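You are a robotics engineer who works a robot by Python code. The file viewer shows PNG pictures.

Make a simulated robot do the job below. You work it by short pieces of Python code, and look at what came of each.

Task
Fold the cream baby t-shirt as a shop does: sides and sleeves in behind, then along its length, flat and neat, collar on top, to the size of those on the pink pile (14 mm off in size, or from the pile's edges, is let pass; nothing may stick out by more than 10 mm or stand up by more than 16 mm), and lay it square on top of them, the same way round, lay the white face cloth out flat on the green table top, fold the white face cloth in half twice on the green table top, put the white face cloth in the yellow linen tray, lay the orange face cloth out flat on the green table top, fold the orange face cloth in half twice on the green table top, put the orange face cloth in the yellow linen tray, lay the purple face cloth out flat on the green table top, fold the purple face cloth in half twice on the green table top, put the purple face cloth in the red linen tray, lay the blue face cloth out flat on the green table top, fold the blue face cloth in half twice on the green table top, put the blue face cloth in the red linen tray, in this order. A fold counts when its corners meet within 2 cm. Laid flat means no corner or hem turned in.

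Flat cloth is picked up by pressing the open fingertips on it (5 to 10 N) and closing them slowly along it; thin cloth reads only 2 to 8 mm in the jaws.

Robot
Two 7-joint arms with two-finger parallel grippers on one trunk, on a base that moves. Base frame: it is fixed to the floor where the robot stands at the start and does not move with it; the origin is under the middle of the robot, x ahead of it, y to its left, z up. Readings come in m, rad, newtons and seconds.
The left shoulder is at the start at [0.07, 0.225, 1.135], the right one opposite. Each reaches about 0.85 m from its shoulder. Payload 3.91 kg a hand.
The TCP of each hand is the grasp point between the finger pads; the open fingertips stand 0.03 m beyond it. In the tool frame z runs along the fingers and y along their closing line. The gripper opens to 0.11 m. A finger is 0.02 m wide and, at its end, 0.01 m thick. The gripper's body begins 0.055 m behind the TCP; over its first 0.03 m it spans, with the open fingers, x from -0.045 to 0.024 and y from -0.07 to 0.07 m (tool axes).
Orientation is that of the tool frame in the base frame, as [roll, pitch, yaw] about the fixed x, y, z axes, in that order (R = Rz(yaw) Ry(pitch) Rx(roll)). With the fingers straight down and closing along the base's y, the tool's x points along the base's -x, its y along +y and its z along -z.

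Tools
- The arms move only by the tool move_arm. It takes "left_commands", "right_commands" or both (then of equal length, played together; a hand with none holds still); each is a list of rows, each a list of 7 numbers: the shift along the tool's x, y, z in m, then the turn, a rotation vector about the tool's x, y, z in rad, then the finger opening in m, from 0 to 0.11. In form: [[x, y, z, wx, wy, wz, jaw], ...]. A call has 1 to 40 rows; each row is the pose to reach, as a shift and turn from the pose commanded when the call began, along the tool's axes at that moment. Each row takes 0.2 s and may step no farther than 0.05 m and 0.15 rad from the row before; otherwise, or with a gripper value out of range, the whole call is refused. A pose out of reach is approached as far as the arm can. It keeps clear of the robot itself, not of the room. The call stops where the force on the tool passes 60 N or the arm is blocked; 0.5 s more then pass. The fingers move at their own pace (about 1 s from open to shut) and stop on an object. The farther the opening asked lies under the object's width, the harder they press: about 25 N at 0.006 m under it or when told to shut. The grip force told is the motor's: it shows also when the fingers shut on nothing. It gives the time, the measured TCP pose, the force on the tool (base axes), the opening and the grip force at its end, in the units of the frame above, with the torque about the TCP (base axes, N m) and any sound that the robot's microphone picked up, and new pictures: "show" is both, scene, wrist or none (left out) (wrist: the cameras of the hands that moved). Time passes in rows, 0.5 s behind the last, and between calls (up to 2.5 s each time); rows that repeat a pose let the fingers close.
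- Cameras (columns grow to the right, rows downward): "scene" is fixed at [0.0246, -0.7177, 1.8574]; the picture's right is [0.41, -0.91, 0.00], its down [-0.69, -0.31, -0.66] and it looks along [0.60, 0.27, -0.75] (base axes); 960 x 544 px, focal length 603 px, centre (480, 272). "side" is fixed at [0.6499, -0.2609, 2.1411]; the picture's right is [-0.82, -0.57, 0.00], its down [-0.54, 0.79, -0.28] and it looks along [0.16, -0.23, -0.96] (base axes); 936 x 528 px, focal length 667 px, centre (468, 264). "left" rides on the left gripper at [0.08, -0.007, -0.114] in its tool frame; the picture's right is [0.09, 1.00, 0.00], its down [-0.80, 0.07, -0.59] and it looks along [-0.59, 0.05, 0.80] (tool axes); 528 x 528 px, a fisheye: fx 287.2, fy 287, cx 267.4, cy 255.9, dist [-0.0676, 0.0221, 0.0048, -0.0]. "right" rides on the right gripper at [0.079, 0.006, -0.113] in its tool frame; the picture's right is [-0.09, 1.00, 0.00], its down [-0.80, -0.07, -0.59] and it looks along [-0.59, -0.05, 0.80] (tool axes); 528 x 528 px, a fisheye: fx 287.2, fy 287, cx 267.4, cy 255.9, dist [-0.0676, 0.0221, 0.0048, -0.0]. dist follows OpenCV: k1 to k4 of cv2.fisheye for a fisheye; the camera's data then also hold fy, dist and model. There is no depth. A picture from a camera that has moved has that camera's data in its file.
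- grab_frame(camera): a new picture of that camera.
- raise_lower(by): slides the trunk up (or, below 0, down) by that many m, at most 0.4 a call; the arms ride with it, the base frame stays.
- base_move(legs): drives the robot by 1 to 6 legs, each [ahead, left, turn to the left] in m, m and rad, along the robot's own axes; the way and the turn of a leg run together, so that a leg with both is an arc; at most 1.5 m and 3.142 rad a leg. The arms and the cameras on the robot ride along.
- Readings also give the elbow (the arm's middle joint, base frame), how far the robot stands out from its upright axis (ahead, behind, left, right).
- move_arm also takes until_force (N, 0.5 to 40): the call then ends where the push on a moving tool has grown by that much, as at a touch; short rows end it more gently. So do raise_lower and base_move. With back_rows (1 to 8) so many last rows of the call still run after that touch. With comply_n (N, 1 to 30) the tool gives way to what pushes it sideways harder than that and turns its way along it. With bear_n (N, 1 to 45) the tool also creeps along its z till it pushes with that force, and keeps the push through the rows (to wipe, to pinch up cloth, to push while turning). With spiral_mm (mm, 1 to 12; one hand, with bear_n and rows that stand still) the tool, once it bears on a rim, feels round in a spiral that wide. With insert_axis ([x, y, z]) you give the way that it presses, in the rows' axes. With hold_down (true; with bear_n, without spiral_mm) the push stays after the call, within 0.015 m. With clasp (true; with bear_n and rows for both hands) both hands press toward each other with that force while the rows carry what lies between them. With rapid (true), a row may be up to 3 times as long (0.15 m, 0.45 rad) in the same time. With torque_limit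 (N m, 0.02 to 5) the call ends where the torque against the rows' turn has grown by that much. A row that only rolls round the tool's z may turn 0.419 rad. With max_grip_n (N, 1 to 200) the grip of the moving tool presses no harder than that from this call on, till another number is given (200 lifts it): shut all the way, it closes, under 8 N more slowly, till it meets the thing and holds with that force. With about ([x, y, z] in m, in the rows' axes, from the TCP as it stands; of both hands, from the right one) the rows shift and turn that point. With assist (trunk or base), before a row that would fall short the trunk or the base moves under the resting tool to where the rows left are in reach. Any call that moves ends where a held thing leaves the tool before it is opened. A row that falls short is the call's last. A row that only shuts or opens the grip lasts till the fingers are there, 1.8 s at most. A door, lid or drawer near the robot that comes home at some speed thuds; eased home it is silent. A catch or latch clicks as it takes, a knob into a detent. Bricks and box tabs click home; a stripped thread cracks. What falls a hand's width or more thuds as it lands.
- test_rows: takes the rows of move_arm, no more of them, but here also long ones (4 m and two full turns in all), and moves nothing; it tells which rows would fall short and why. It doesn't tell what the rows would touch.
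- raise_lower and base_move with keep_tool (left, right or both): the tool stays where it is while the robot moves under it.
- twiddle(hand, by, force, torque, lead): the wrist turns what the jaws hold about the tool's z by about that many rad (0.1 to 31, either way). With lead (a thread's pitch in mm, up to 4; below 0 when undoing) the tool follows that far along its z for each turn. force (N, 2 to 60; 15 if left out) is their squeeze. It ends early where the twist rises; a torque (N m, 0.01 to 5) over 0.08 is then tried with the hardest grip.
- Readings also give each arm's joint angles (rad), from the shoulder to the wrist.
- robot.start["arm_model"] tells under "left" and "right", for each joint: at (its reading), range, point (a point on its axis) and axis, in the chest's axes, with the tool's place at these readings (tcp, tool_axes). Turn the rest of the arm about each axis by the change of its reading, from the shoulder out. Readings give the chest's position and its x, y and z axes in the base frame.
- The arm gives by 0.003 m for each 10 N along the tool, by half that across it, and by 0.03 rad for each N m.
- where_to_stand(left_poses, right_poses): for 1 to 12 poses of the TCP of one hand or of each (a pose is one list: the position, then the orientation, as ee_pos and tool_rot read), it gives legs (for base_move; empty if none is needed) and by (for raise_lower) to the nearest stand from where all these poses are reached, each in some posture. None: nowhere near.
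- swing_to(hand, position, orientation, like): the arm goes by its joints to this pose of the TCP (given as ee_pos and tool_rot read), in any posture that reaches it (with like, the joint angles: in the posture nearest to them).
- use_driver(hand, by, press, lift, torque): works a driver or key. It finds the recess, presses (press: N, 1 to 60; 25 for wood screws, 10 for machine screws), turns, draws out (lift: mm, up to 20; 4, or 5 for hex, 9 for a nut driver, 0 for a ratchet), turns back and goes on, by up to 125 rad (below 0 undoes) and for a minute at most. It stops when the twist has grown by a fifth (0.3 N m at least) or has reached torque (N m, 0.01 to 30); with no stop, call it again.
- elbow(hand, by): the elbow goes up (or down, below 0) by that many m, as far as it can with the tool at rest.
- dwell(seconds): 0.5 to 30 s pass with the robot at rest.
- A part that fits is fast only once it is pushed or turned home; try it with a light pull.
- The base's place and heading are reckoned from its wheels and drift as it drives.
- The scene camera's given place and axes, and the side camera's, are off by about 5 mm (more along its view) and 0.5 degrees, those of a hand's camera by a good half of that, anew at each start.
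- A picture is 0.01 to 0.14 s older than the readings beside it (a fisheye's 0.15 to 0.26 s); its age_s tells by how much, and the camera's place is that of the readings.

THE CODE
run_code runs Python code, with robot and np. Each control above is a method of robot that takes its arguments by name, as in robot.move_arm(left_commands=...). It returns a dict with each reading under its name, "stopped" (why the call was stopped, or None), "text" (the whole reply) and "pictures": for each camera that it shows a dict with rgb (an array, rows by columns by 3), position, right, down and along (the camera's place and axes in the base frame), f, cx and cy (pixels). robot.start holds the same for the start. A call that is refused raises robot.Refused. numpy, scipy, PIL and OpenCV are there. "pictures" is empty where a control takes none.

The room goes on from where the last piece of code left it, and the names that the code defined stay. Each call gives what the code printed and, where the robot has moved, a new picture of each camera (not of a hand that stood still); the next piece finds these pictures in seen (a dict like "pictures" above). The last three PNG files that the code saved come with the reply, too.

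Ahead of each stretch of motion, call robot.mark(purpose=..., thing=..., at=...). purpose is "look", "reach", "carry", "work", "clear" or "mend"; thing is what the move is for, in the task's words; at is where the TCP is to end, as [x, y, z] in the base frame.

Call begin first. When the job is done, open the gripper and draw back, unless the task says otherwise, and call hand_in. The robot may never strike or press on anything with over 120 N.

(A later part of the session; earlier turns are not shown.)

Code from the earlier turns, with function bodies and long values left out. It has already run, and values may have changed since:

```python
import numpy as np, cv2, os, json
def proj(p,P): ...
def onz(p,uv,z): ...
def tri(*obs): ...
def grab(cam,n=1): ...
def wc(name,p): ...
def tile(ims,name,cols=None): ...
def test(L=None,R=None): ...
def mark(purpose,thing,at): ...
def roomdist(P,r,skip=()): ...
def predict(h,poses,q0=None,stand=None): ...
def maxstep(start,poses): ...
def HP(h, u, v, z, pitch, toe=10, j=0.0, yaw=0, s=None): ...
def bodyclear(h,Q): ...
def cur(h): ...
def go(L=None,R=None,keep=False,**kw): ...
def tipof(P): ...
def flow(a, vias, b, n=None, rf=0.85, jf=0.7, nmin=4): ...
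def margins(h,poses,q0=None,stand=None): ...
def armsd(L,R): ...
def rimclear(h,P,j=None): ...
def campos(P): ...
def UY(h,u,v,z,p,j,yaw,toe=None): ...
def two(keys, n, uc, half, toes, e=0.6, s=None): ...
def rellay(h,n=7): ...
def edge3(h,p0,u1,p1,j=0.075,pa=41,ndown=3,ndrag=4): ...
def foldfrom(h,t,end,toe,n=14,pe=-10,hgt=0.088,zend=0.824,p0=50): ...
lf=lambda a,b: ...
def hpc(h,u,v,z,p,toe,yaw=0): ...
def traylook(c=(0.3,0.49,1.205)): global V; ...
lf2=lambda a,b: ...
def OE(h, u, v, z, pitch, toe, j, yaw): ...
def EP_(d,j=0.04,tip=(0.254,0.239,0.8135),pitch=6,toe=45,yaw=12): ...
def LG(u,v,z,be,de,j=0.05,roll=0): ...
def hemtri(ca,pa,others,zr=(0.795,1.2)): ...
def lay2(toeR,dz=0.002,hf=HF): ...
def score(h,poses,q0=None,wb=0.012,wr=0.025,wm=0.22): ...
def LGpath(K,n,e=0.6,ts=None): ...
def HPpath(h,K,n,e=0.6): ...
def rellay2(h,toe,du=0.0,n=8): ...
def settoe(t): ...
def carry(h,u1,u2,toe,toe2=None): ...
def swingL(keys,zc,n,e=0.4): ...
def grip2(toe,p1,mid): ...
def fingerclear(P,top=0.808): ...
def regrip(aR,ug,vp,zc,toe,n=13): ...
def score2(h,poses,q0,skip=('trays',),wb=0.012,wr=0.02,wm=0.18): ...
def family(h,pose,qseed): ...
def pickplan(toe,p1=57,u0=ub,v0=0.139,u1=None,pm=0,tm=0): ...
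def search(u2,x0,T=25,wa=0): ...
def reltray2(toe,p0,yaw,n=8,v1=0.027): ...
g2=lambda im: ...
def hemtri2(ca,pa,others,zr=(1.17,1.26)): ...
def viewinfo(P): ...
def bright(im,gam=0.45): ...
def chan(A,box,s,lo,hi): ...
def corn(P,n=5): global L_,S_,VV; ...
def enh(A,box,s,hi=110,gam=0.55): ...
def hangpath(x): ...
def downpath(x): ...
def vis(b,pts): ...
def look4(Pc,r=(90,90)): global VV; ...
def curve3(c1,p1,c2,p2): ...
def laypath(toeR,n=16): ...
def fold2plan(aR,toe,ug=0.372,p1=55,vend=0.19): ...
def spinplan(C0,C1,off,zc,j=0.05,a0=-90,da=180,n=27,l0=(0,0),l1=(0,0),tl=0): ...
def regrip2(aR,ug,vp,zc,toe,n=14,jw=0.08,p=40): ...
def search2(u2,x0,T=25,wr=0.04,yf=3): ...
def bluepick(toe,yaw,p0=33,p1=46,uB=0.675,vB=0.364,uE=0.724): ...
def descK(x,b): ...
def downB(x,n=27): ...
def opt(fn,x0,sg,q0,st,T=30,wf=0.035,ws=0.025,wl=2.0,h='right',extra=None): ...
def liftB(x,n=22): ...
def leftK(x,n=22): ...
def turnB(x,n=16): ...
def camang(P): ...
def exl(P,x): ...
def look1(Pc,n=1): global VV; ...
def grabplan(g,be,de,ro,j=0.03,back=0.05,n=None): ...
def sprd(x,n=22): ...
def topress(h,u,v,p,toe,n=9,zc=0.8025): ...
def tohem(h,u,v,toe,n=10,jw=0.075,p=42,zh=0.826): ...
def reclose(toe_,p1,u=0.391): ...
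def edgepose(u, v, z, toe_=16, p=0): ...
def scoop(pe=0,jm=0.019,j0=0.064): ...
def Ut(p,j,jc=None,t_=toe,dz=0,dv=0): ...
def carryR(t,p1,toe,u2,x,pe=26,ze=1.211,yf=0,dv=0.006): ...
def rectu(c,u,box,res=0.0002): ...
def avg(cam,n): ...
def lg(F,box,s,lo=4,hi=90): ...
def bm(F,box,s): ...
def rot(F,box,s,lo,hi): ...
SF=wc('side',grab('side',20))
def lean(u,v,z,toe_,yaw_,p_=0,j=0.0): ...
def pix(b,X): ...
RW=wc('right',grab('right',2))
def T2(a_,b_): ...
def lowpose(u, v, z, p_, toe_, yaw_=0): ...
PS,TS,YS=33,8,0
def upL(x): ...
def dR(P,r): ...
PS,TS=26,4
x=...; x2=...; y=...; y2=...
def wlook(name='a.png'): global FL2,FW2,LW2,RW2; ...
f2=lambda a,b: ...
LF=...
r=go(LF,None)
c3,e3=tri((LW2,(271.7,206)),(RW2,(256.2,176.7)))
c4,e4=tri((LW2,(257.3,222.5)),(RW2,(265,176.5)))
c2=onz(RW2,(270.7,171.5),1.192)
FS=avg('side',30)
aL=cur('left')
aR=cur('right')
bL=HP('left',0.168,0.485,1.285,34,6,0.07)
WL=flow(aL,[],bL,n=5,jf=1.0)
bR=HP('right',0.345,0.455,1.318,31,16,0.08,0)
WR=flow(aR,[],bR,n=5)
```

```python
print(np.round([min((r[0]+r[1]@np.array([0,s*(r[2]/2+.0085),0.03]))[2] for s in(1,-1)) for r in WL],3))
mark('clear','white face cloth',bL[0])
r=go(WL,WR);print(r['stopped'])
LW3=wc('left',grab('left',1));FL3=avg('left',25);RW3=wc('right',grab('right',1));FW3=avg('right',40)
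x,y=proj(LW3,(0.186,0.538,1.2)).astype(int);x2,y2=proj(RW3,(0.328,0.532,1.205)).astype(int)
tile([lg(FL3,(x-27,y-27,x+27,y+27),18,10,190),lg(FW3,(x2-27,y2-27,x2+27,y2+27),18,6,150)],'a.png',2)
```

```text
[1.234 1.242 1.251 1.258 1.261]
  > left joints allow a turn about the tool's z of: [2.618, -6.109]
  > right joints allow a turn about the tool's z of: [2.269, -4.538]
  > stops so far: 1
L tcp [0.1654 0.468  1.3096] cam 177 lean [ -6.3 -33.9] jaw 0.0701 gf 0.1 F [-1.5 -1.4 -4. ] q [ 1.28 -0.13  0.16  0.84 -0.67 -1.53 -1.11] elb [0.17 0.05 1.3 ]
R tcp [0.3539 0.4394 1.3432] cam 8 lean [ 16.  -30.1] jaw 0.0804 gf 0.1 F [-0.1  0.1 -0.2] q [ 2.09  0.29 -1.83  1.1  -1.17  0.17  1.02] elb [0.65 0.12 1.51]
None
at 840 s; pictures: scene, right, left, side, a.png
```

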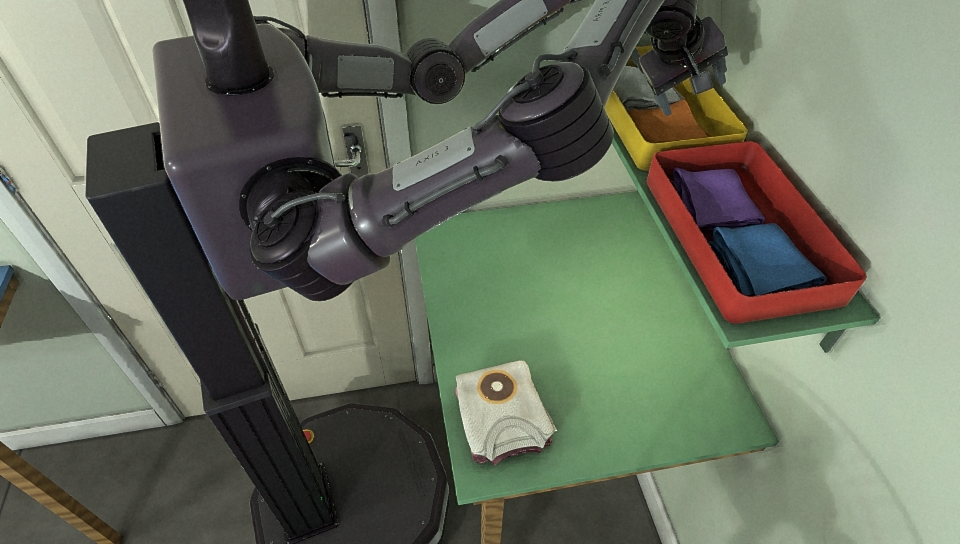

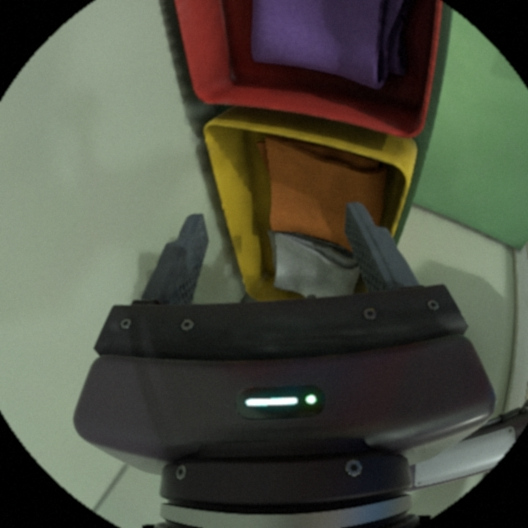

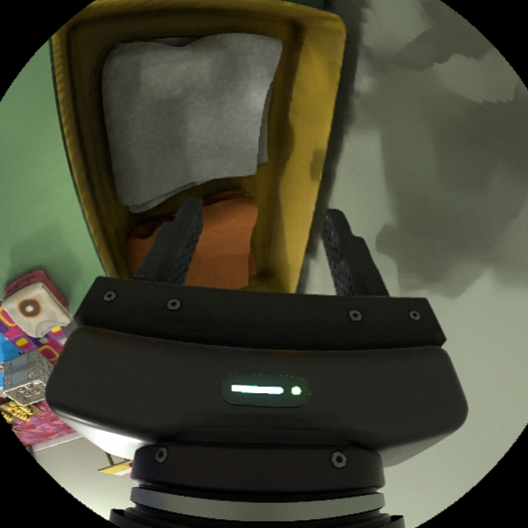

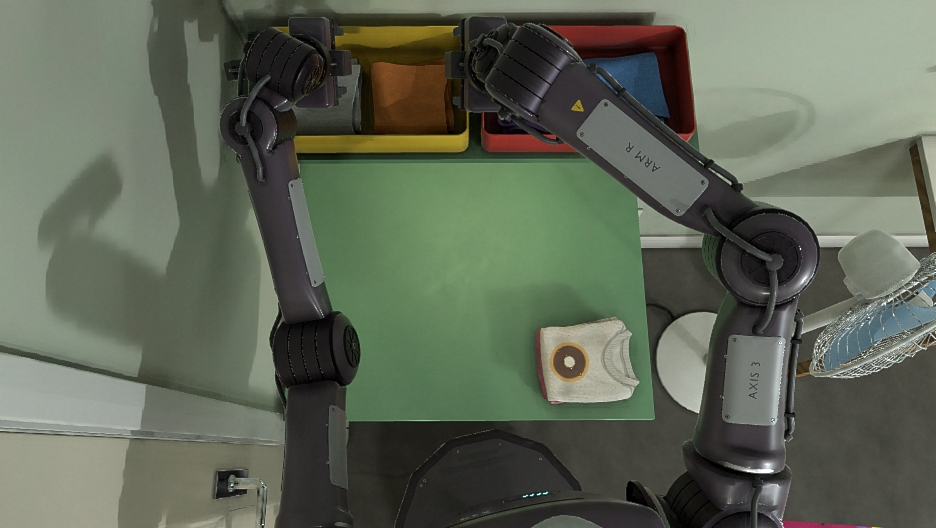

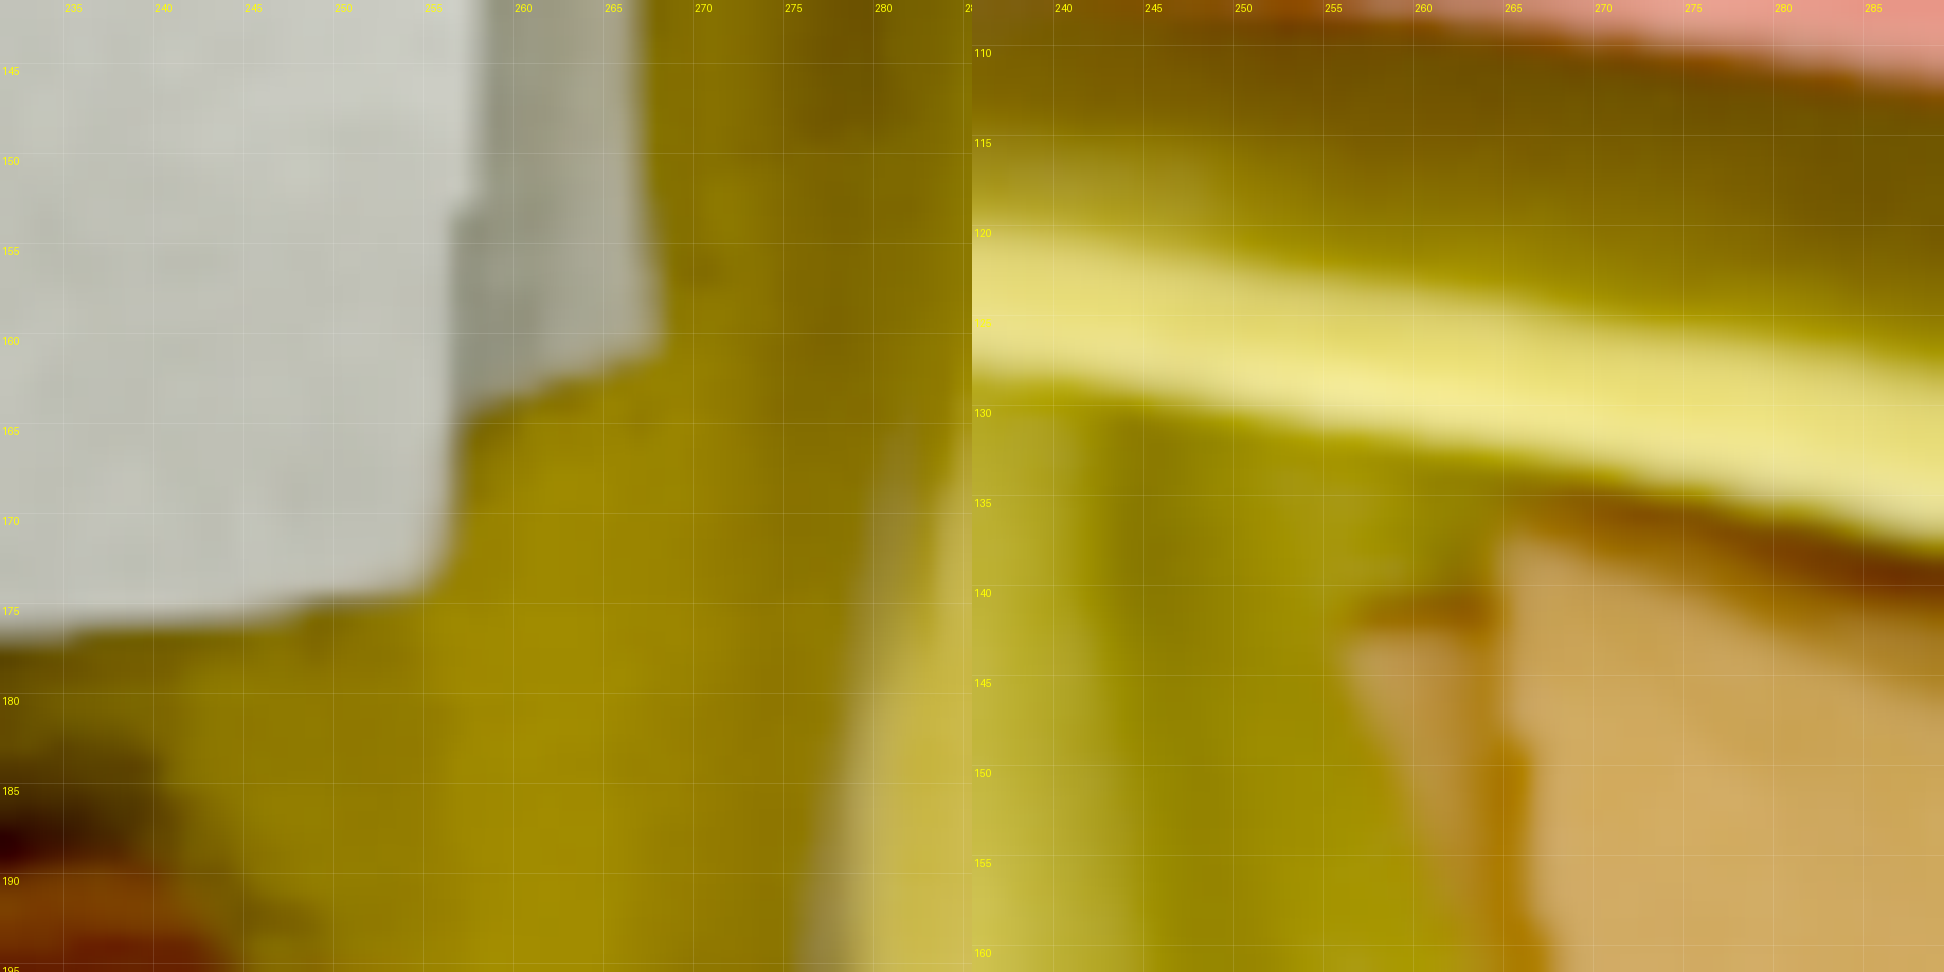

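```python
d3,e3=tri((LW3,(268.6,161)),(RW2,(256.2,176.7)));d4,e4=tri((LW3,(256.5,174.3)),(RW2,(265,176.5)))
print('white',np.round(d3,4),np.round(d4,4),round(e3[0],4),round(e4[0],4),f2(d3,d4),f2(d3,c2),f2(d4,c2))
for nm,obs3,obs4 in[('RW+RW3',[(RW,(233.2,59)),(RW3,(255.5,142.7))],[(RW,(241.8,47.2)),(RW3,(264.5,136.3))]),('S+RW3',[(SF,(443.7,58.1)),(RW3,(255.5,142.7))],[(SF,(450.5,64.3)),(RW3,(264.5,136.3))])]:
    g3,e3=tri(*obs3);g4,e4=tri(*obs4);print('orange',nm,np.round(g3,4),np.round(g4,4),round(e3[0],4),round(e4[0],4),f2(g3,g4))
print(RW3['position'])
tile([lg(FL3,(215,185,290,295),9,6,150),lg(FW3,(245,125,400,250),8,5,150)],'a.png',2)
```

```text
white [0.1802 0.548  1.1985] [0.1884 0.5321 1.2038] 0.0002 0.0001 17.8 17.1 1.3
orange RW+RW3 [0.3196 0.5408 1.2075] [0.3307 0.5279 1.2097] 0.0003 0.0003 17.1
orange S+RW3 [0.3226 0.5372 1.2119] [0.3334 0.5247 1.2138] 0.0007 0.0006 16.5
[0.4612 0.3921 1.4157]
at 840 s; pictures: none, as the robot has not moved
```

```python
print([np.round(onz(RW,(247.5,46),z),4) for z in(1.188,1.194)],[np.round(onz(RW3,(267,135.5),z),4) for z in(1.188,1.194)])
aL=cur('left');aR=cur('right')
bL=HP('left',0.156,0.295,1.305,50,2,0.08,3);WL=flow(aL,[(0.161,0.40,1.312)],bL,n=8)
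bR=HP('right',0.47,0.28,1.30,35,14,0.08,6);WR=flow(aR,[(0.40,0.375,1.315)],bR,n=8)
print(maxstep(aL,WL),margins('left',WL),rimclear('left',WL));print(maxstep(aR,WR),margins('right',WR),armsd(WL,WR).min())
Q,P,r_,e=predict('left',WL);d=roomdist(P,r_);print(np.round(d['wall'].min(1),3),np.round(d['handle'].min(1),3),np.round(bodyclear('left',Q),3))
print(test(WL,WR))
```

```text
[array([0.3278, 0.5379, 1.188 ]), array([0.3288, 0.5334, 1.194 ])] [array([0.3184, 0.5393, 1.188 ]), array([0.3222, 0.5354, 1.194 ])]
0.7413808327404052 mar 0.02@7 j1 body -0.004@7 err 0.000 trays 0.037 q [ 0.64 -0.38  0.19  2.04 -0.67 -1.84 -1.29] [0.047 0.041 0.039 0.049 0.071 0.095 0.115 0.127]
0.8110775096959514 mar 0.19@7 j4 body 0.049@0 err 0.000  q [ 2.25  0.96 -1.75  2.12 -1.27  0.03  1.24] 0.14
[0.065 0.065 0.066 0.066 0.067 0.069 0.069 0.069] [0.253 0.241 0.231 0.224 0.217 0.207 0.199 0.195] [ 0.029  0.028  0.025  0.015  0.006 -0.    -0.003 -0.004]
every row is in reach
at 840 s; pictures: scene, side
```

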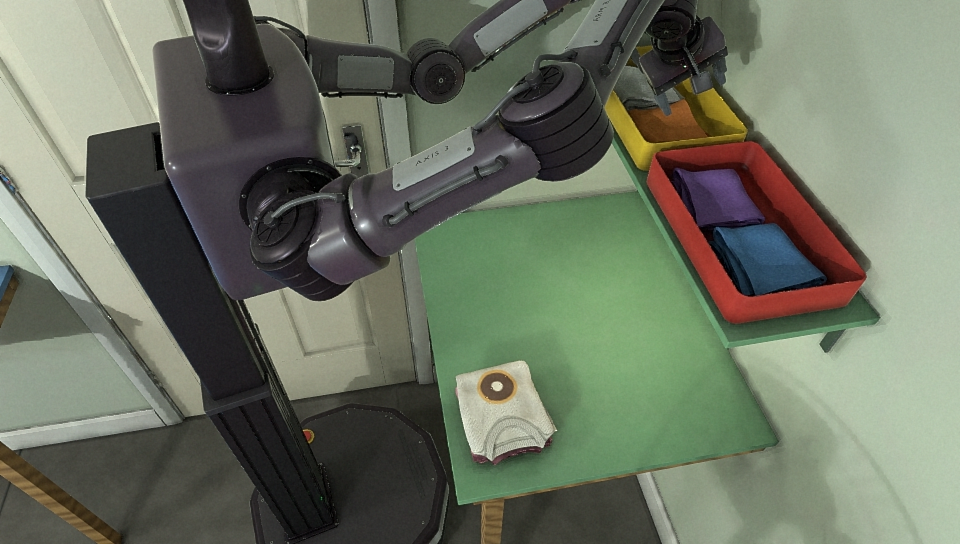

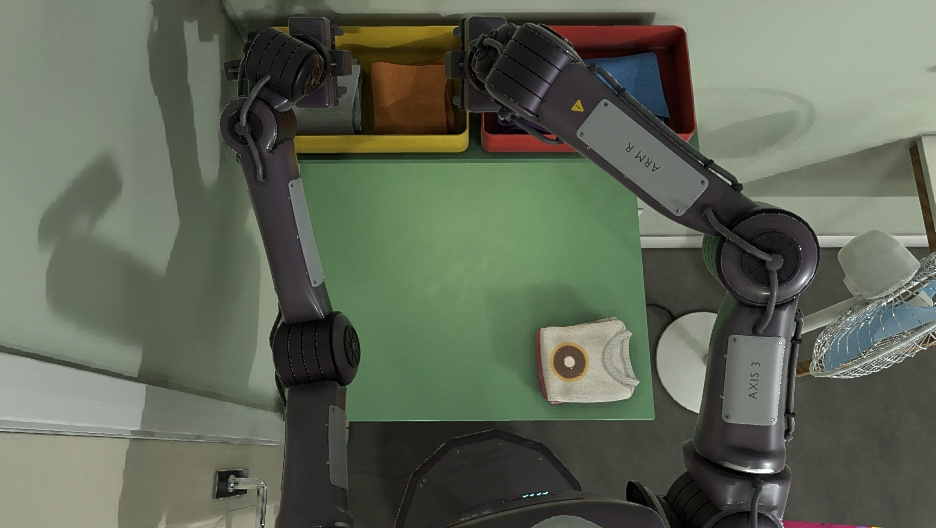

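```python
import itertools,time
t0=time.time()
aL=cur('left');aR=cur('right')
print(tipof(aL),tipof(aR))
for u,v,z,pitch,toe,yaw in [(0.16,0.37,1.34,34,6,0),(0.16,0.35,1.33,40,0,0),(0.15,0.33,1.31,45,-5,0),(0.15,0.33,1.31,45,-5,6),(0.15,0.33,1.34,40,-5,6),(0.15,0.30,1.30,55,-1,6),(0.14,0.32,1.32,50,-5,10),(0.15,0.34,1.36,34,0,0),(0.15,0.34,1.36,25,0,0),(0.17,0.34,1.33,34,-10,0),(0.17,0.34,1.33,34,-10,-10),(0.17,0.34,1.33,34,-10,10),(0.17,0.34,1.33,45,6,-10),(0.17,0.34,1.33,45,6,15)]:
    b=HP('left',u,v,z,pitch,toe,0.08,yaw)
    W=flow(aL,[],b,n=8)
    print((u,v,z,pitch,toe,yaw),margins('left',W),round(maxstep(aL,W),2),armsd(W,WR).min())
print(time.time()-t0)
```

```text
[0.1687 0.4847 1.2849] [0.3457 0.4544 1.3186]
(0.16, 0.37, 1.34, 34, 6, 0) mar 0.01@7 j5 body 0.015@6 err 0.000 trays 0.035 q [ 1.09 -0.33  0.3   1.46 -0.54 -1.99 -1.35] 0.48 0.142
(0.16, 0.35, 1.33, 40, 0, 0) mar 0.05@7 j5 body 0.009@7 err 0.000 trays 0.034 q [ 0.95 -0.34  0.23  1.66 -0.71 -1.96 -1.21] 0.54 0.14
(0.15, 0.33, 1.31, 45, -5, 0) mar 0.10@7 j1 body 0.008@7 err 0.000 trays 0.033 q [ 0.79 -0.3   0.17  1.82 -0.82 -1.89 -1.09] 0.61 0.14
(0.15, 0.33, 1.31, 45, -5, 6) mar 0.11@7 j5 body 0.017@7 err 0.000 trays 0.033 q [ 0.79 -0.22  0.06  1.82 -0.78 -1.9  -0.96] 0.6 0.139
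(0.15, 0.33, 1.34, 40, -5, 6) mar 0.01@7 j5 body 0.020@5 err 0.000 trays 0.035 q [ 0.9  -0.16 -0.03  1.75 -0.43 -1.99 -1.2 ] 0.62 0.139
(0.15, 0.3, 1.3, 55, -1, 6) mar 0.14@7 j1 body 0.008@7 err 0.000 trays 0.032 q [ 0.59 -0.26  0.13  2.06 -0.89 -1.73 -0.97] 0.73 0.14
(0.14, 0.32, 1.32, 50, -5, 10) mar 0.15@7 j5 body 0.024@7 err 0.000 trays 0.033 q [ 0.75 -0.14  0.    1.91 -0.78 -1.86 -0.86] 0.65 0.139
(0.15, 0.34, 1.36, 34, 0, 0) mar 0.00@6 j5 body 0.019@5 err 0.014 trays 0.036 q [ 1.03 -0.15 -0.03  1.6  -0.01 -2.01 -1.65] 0.62 0.141
(0.15, 0.34, 1.36, 25, 0, 0) mar 0.00@4 j5 body 0.023@4 err 0.043 trays 0.036 q [ 1.09 -0.18  0.03  1.45 -0.16 -2.01 -1.55] 0.61 0.141
(0.17, 0.34, 1.33, 34, -10, 0) mar 0.00@7 j5 body 0.022@5 err 0.004 trays 0.034 q [ 0.96 -0.04 -0.27  1.65 -0.   -2.01 -1.48] 0.57 0.138
(0.17, 0.34, 1.33, 34, -10, -10) mar 0.00@7 j5 body 0.015@5 err 0.000 trays 0.034 q [ 0.93 -0.16 -0.09  1.67 -0.18 -2.01 -1.6 ] 0.57 0.138
(0.17, 0.34, 1.33, 34, -10, 10) mar 0.00@6 j5 body 0.026@4 err 0.012 trays 0.034 q [ 1.    0.01 -0.36  1.61 -0.   -2.01 -1.27] 0.57 0.137
(0.17, 0.34, 1.33, 45, 6, -10) mar 0.00@4 j1 body 0.000@7 err 0.000 trays 0.034 q [ 0.88 -0.4   0.26  1.77 -0.2  -1.91 -1.87] 0.58 0.142
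(0.17, 0.34, 1.33, 45, 6, 15) mar 0.11@7 j5 body 0.012@7 err 0.000 trays 0.034 q [ 0.84 -0.28  0.09  1.78 -0.72 -1.9  -0.92] 0.58 0.139
2.0692138671875
at 840 s; pictures: none, as the robot has not moved
```

```python
bL=HP('left',0.14,0.315,1.315,51,-5,0.08,10)
WL=flow(aL,[(0.155,0.40,1.31)],bL,n=8)
print(margins('left',WL),round(maxstep(aL,WL),2),armsd(WL,WR).min())
print(margins('right',WR),round(maxstep(aR,WR),2))
print(rimclear('left',WL),rimclear('right',WR))
Q,P,r,e=predict('left',WL);print({k:round(v.min(),3) for k,v in roomdist(P,r).items()})
print(np.round(Q,2))
print(test(WL,WR))
```

```text
mar 0.17@7 j5 body 0.024@7 err 0.000 trays 0.035 q [ 0.72 -0.13  0.    1.94 -0.79 -1.84 -0.85] 0.67 0.139
mar 0.19@7 j4 body 0.049@0 err 0.000  q [ 2.25  0.96 -1.75  2.12 -1.27  0.03  1.24] 0.81
[0.047 0.04  0.034 0.042 0.06  0.081 0.099 0.109] [0.054 0.052 0.06  0.078 0.101 0.123 0.141 0.15 ]
{'wall': np.float64(0.068), 'back': np.float64(0.123), 'shelf': np.float64(0.104), 'trays': np.float64(0.035), 'handle': np.float64(0.144), 'fan': np.float64(0.723), 'pile': np.float64(0.363)}
[[ 1.22 -0.14  0.12  0.94 -0.68 -1.55 -1.07]
 [ 1.13 -0.15  0.1   1.12 -0.71 -1.61 -1.01]
 [ 1.04 -0.16  0.08  1.32 -0.74 -1.67 -0.96]
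 [ 0.95 -0.15  0.05  1.5  -0.76 -1.72 -0.91]
 [ 0.86 -0.14  0.02  1.67 -0.77 -1.76 -0.87]
 [ 0.79 -0.12 -0.01  1.8  -0.79 -1.79 -0.83]
 [ 0.74 -0.12 -0.02  1.9  -0.79 -1.82 -0.82]
 [ 0.72 -0.13  0.    1.94 -0.79 -1.84 -0.85]]
every row is in reach
at 840 s; pictures: scene, side
```

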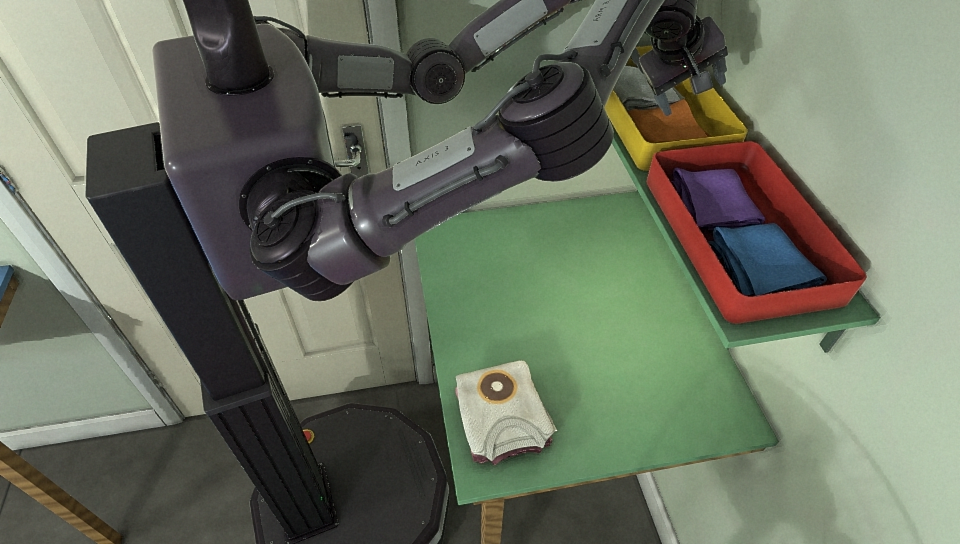

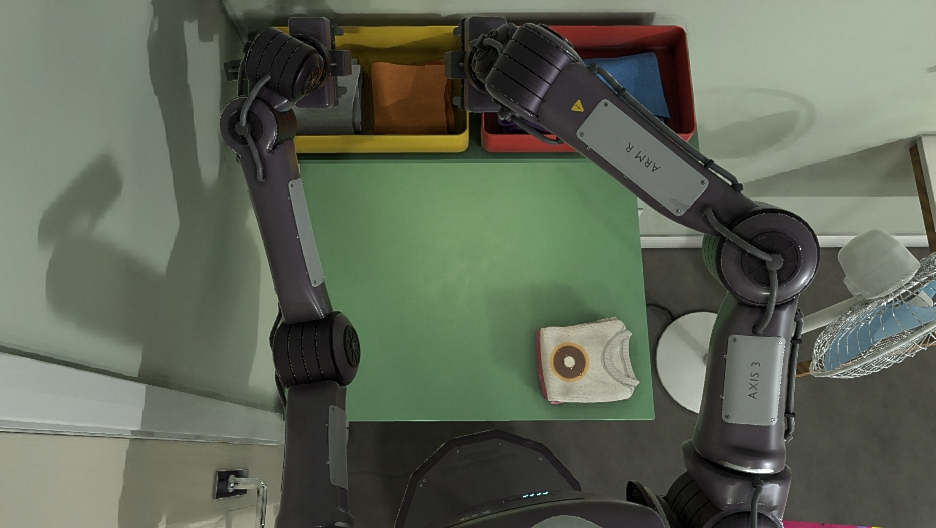

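```python
WL=flow(aL,[(0.156,0.41,1.318)],bL,n=8)
print(margins('left',WL),rimclear('left',WL))
mark('clear','yellow linen tray and red linen tray',WL[-1][0])
r=go(WL,WR)
print(r['stopped']);print(r['text'][:1500])
```

```text
mar 0.17@7 j5 body 0.024@7 err 0.000 trays 0.038 q [ 0.72 -0.14  0.    1.94 -0.79 -1.84 -0.85] [0.049 0.046 0.044 0.048 0.062 0.082 0.099 0.109]
  > left joints allow a turn about the tool's z of: [1.047, -0.349]
  > right joints allow a turn about the tool's z of: [1.745, -4.363]
  > stops so far: 1
L tcp [0.1463 0.2931 1.3337] cam 194 lean [ 12.7 -48.2] jaw 0.0800 gf 0.2 F [-2.  -1.8 -4.2] q [ 0.72 -0.14  0.01  1.94 -0.79 -1.84 -0.87] elb [ 0.19 -0.03  1.16]
R tcp [0.4794 0.2638 1.3241] cam 14 lean [ 17.6 -31.6] jaw 0.0804 gf 0.1 F [1.1 0.6 0.9] q [ 2.26  0.96 -1.74  2.12 -1.28  0.04  1.25] elb [0.83 0.05 1.49]
None
t: 843.2
left_ee_pos: [1.0339, -0.4394, 1.3337]
left_tool_rot: [2.253, -0.056, 0.846]
left_force: [0.6, 2.6, -4.2]
left_wrist_torque: [-0.41, -0.41, 0.06]
left_opening: 0.08
left_grip_force: 0.2
left_joint angles: [0.721, -0.14, 0.012, 1.944, -0.787, -1.843, -0.866]
left_elbow: [0.815, -0.201, 1.159]
right_ee_pos: [0.7432, -0.6045, 1.3241]
right_tool_rot: [-2.519, 0.201, -2.286]
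right_force: [-0.6, -1.1, 0.9]
right_wrist_torque: [0.19, -0.15, -0.28]
right_opening: 0.0804
right_grip_force: 0.1
right_joint angles: [2.264, 0.956, -1.744, 2.124, -1.279, 0.04, 1.25]
right_elbow: [0.33, -0.626, 1.487]
left joints allow a turn about the tool's z of: [1.047, -0.349]
right joints allow a turn about the tool's z of: [1.745, -4.363]
trunk travel left (down, up): [-0.864, 0.076]
robot x, y, heading: [0.4866, -0.1439, -0.754]
stands out: [0.66, 0.26, 0.29, 0.53]
chest position: [0.4879, -0.1473, 1.3692]
chest axes: [[0.73, -0.6835, -0.004], [0.6835, 0.73, 0.0009], [0.0023, -0.0034, 1.0]]
stops so far: 1
at 843 s; pictures: scene, right, left, side
```

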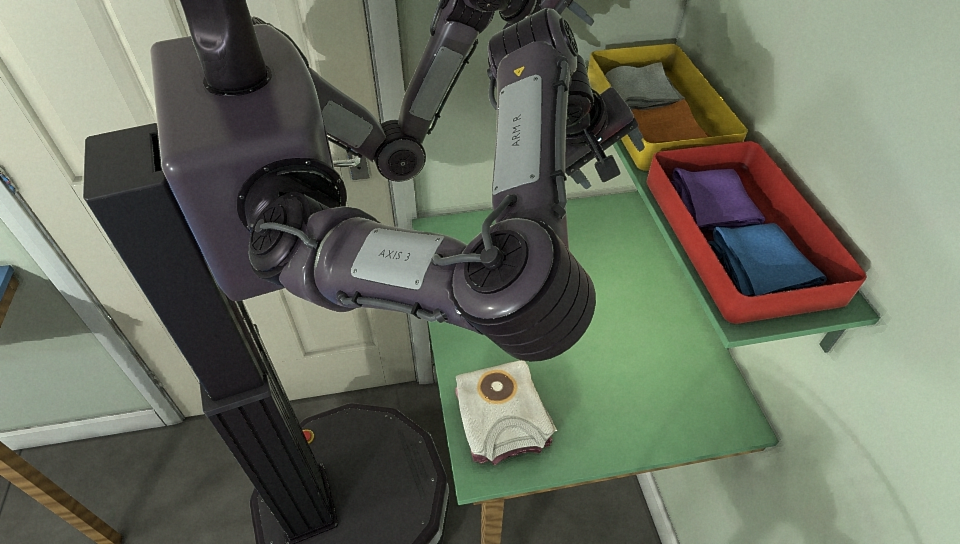

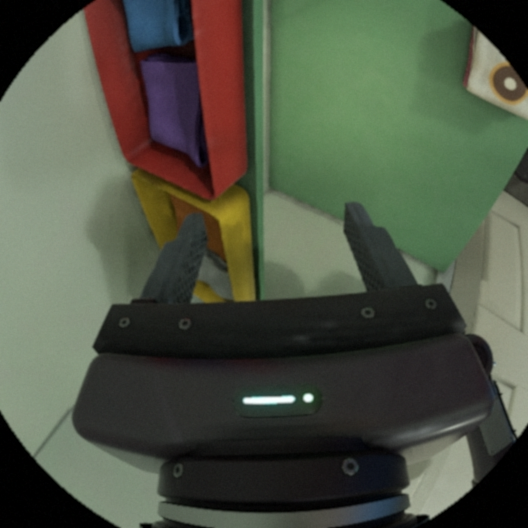

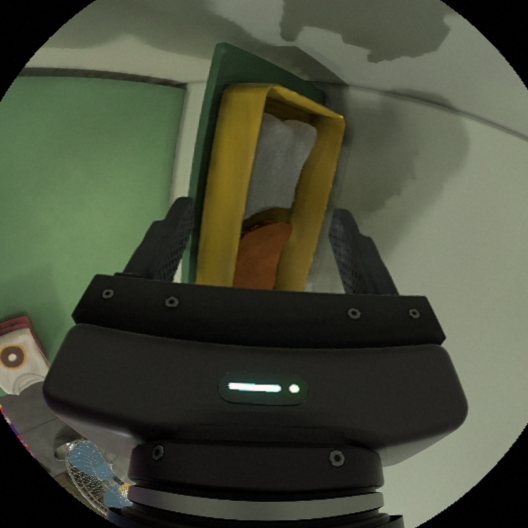

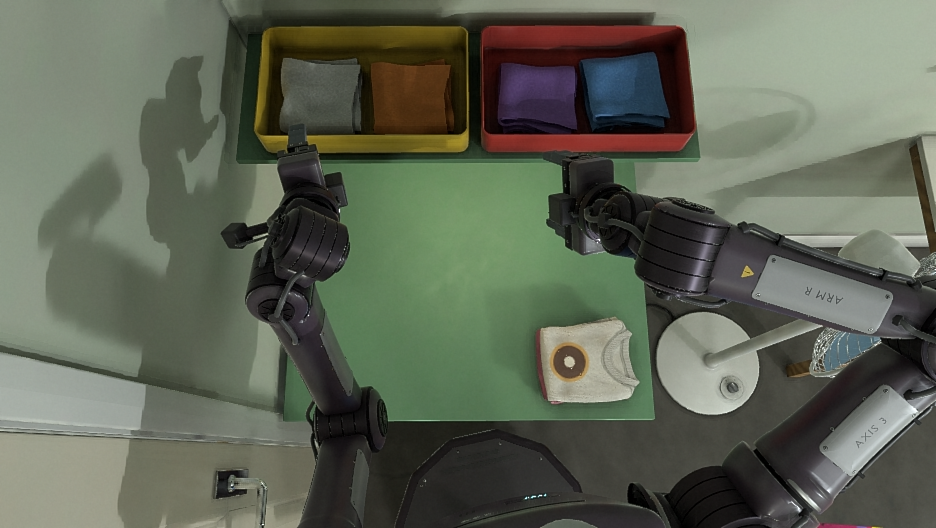

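```python
from PIL import Image
import cv2
def avgf(c,n=6):
    fs=[]
    for i in range(n):
        g=robot.grab_frame(camera=c)
        p=g['pictures'][c] if 'pictures' in g else g
        fs.append(p['rgb'].astype(float))
    return np.mean(fs,0)
S=avgf('side');C=avgf('scene')
def cz(I,x0,y0,x1,y1,k,g=0.7):
    a=(np.clip(I[y0:y1,x0:x1]/255,0,1)**g*255).astype(np.uint8)
    return cv2.resize(a,None,fx=k,fy=k,interpolation=cv2.INTER_CUBIC)
Image.fromarray(cz(S,250,20,700,160,4)).save('fin_trays.png')
a=cz(S,520,300,660,420,6,0.9);b=cz(C,440,350,580,470,6,0.9)
Image.fromarray(np.hstack([a,b])).save('fin_shirt.png')
Image.fromarray(cz(C,580,35,880,330,4)).save('fin_trays2.png')
```

```text
at 843 s; pictures: fin_trays.png, fin_shirt.png, fin_trays2.png
```

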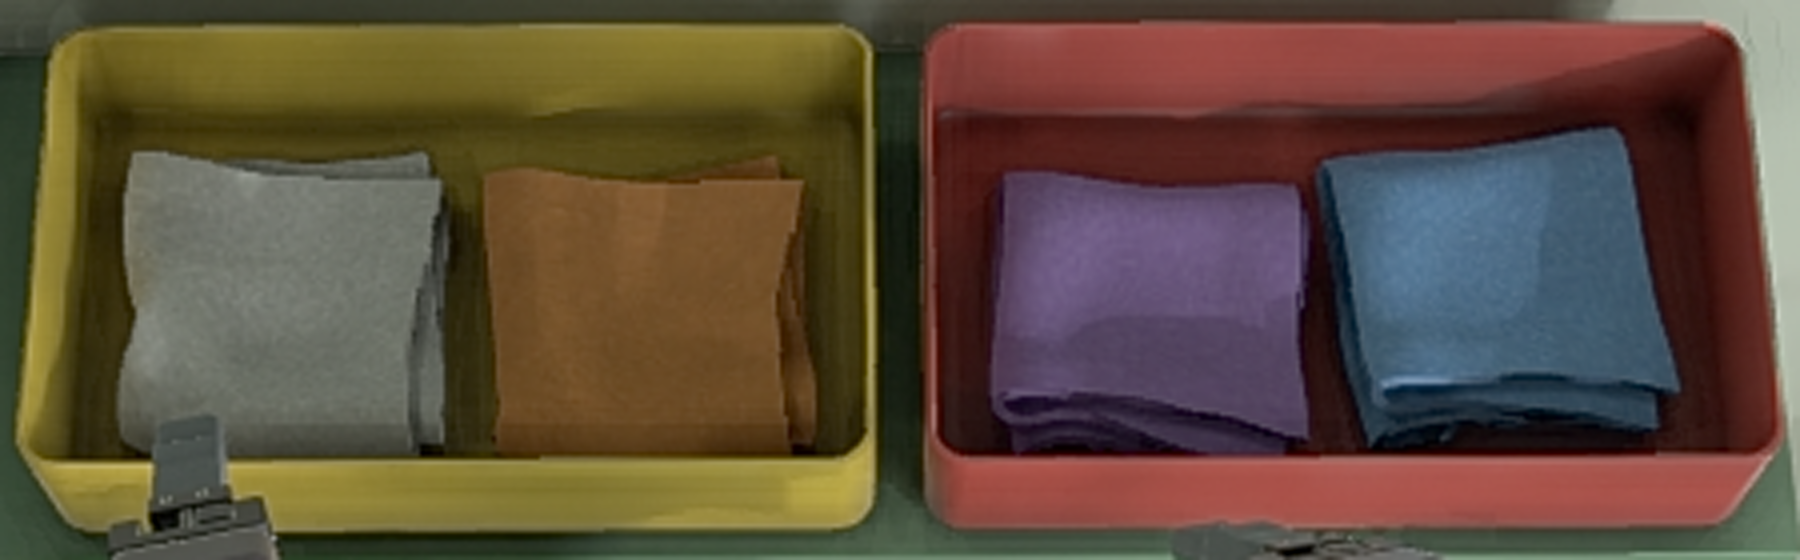

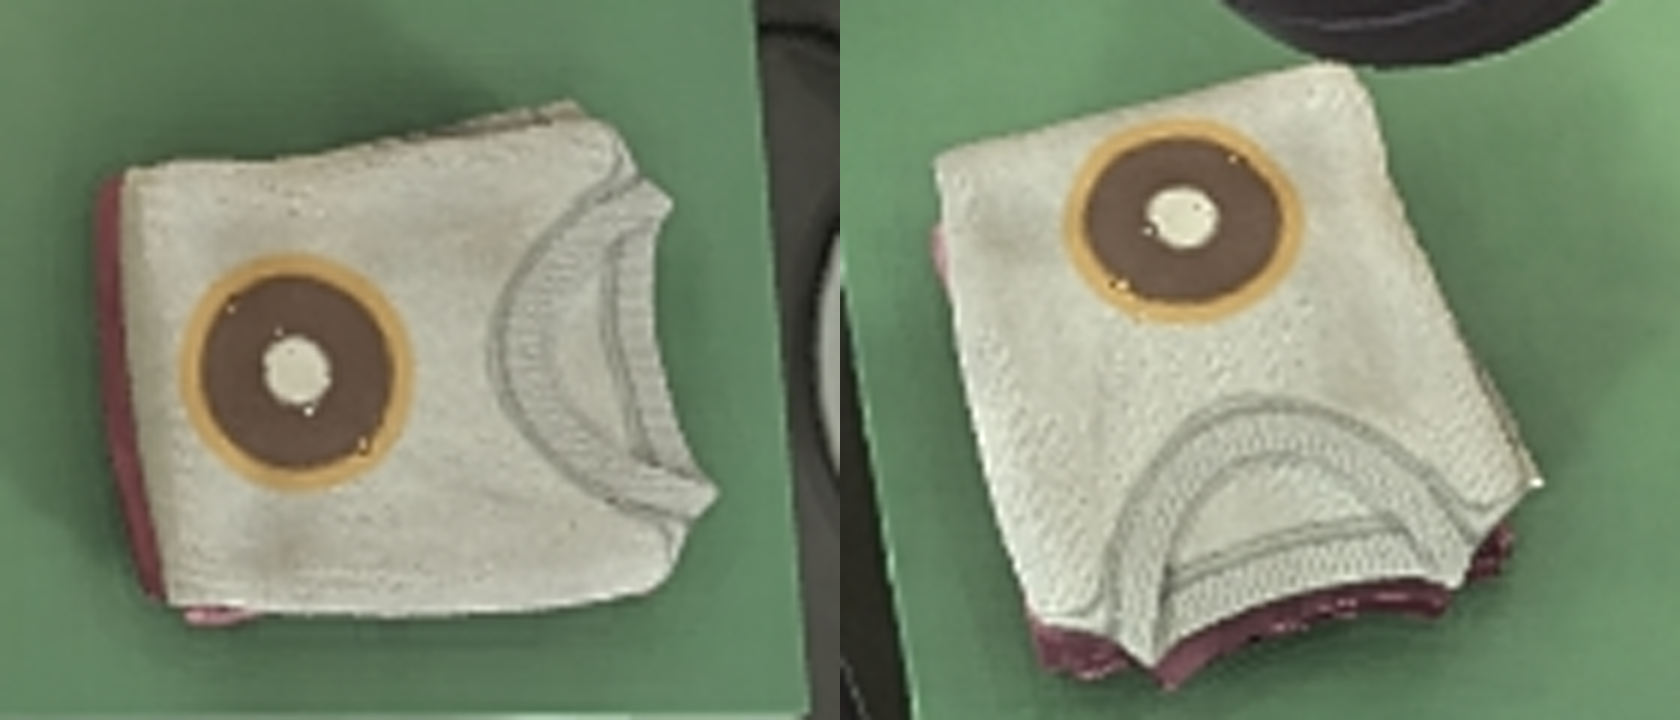

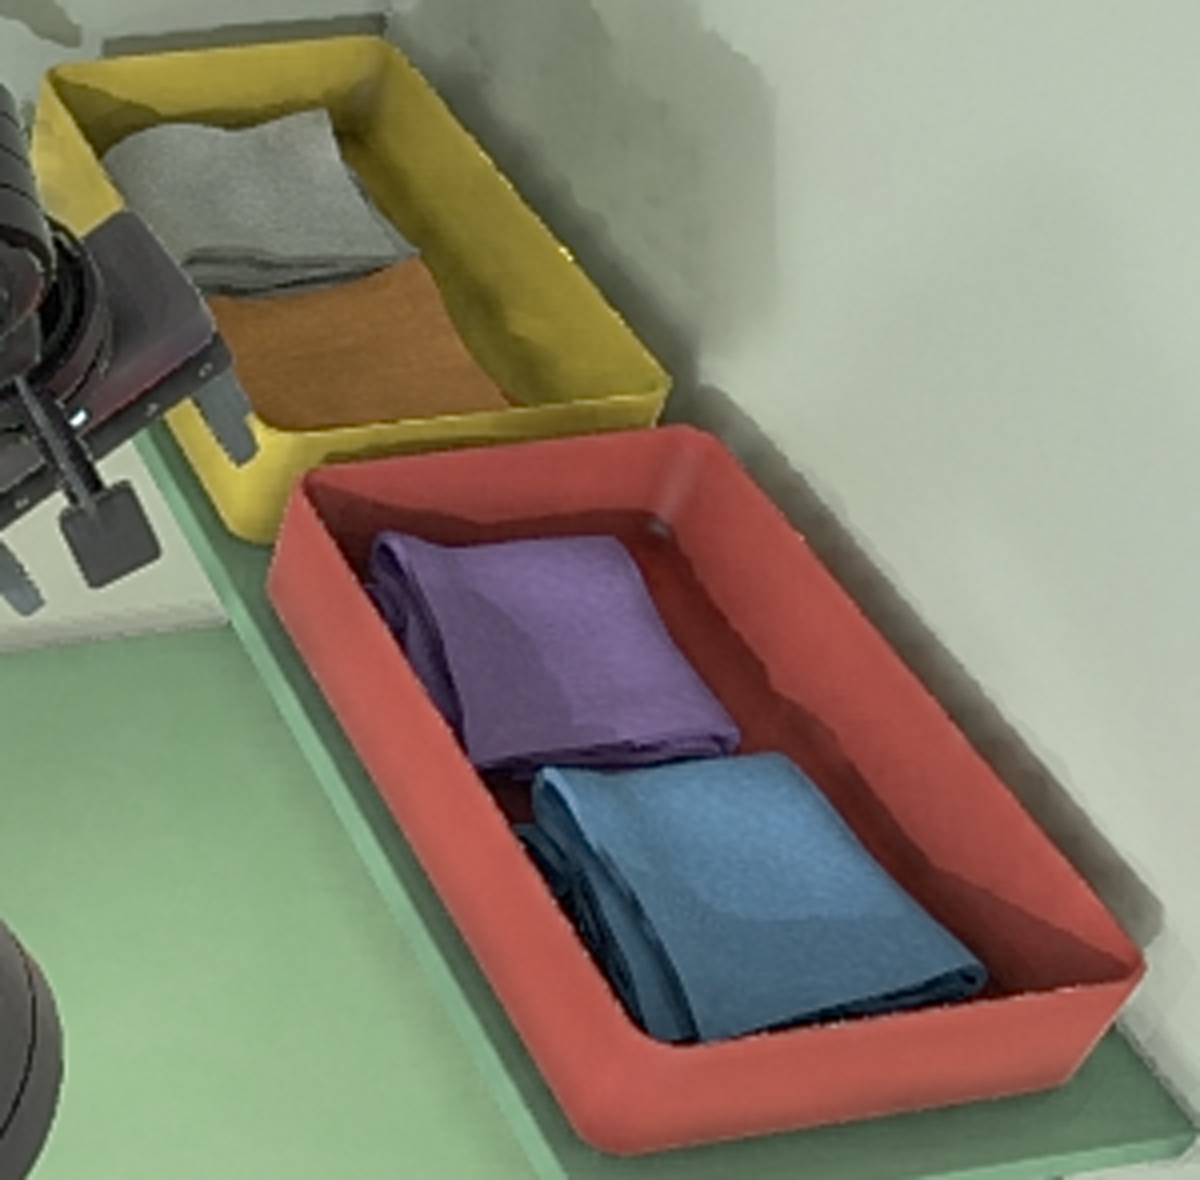

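Request:
hand_in()

```text
Handed in.
```

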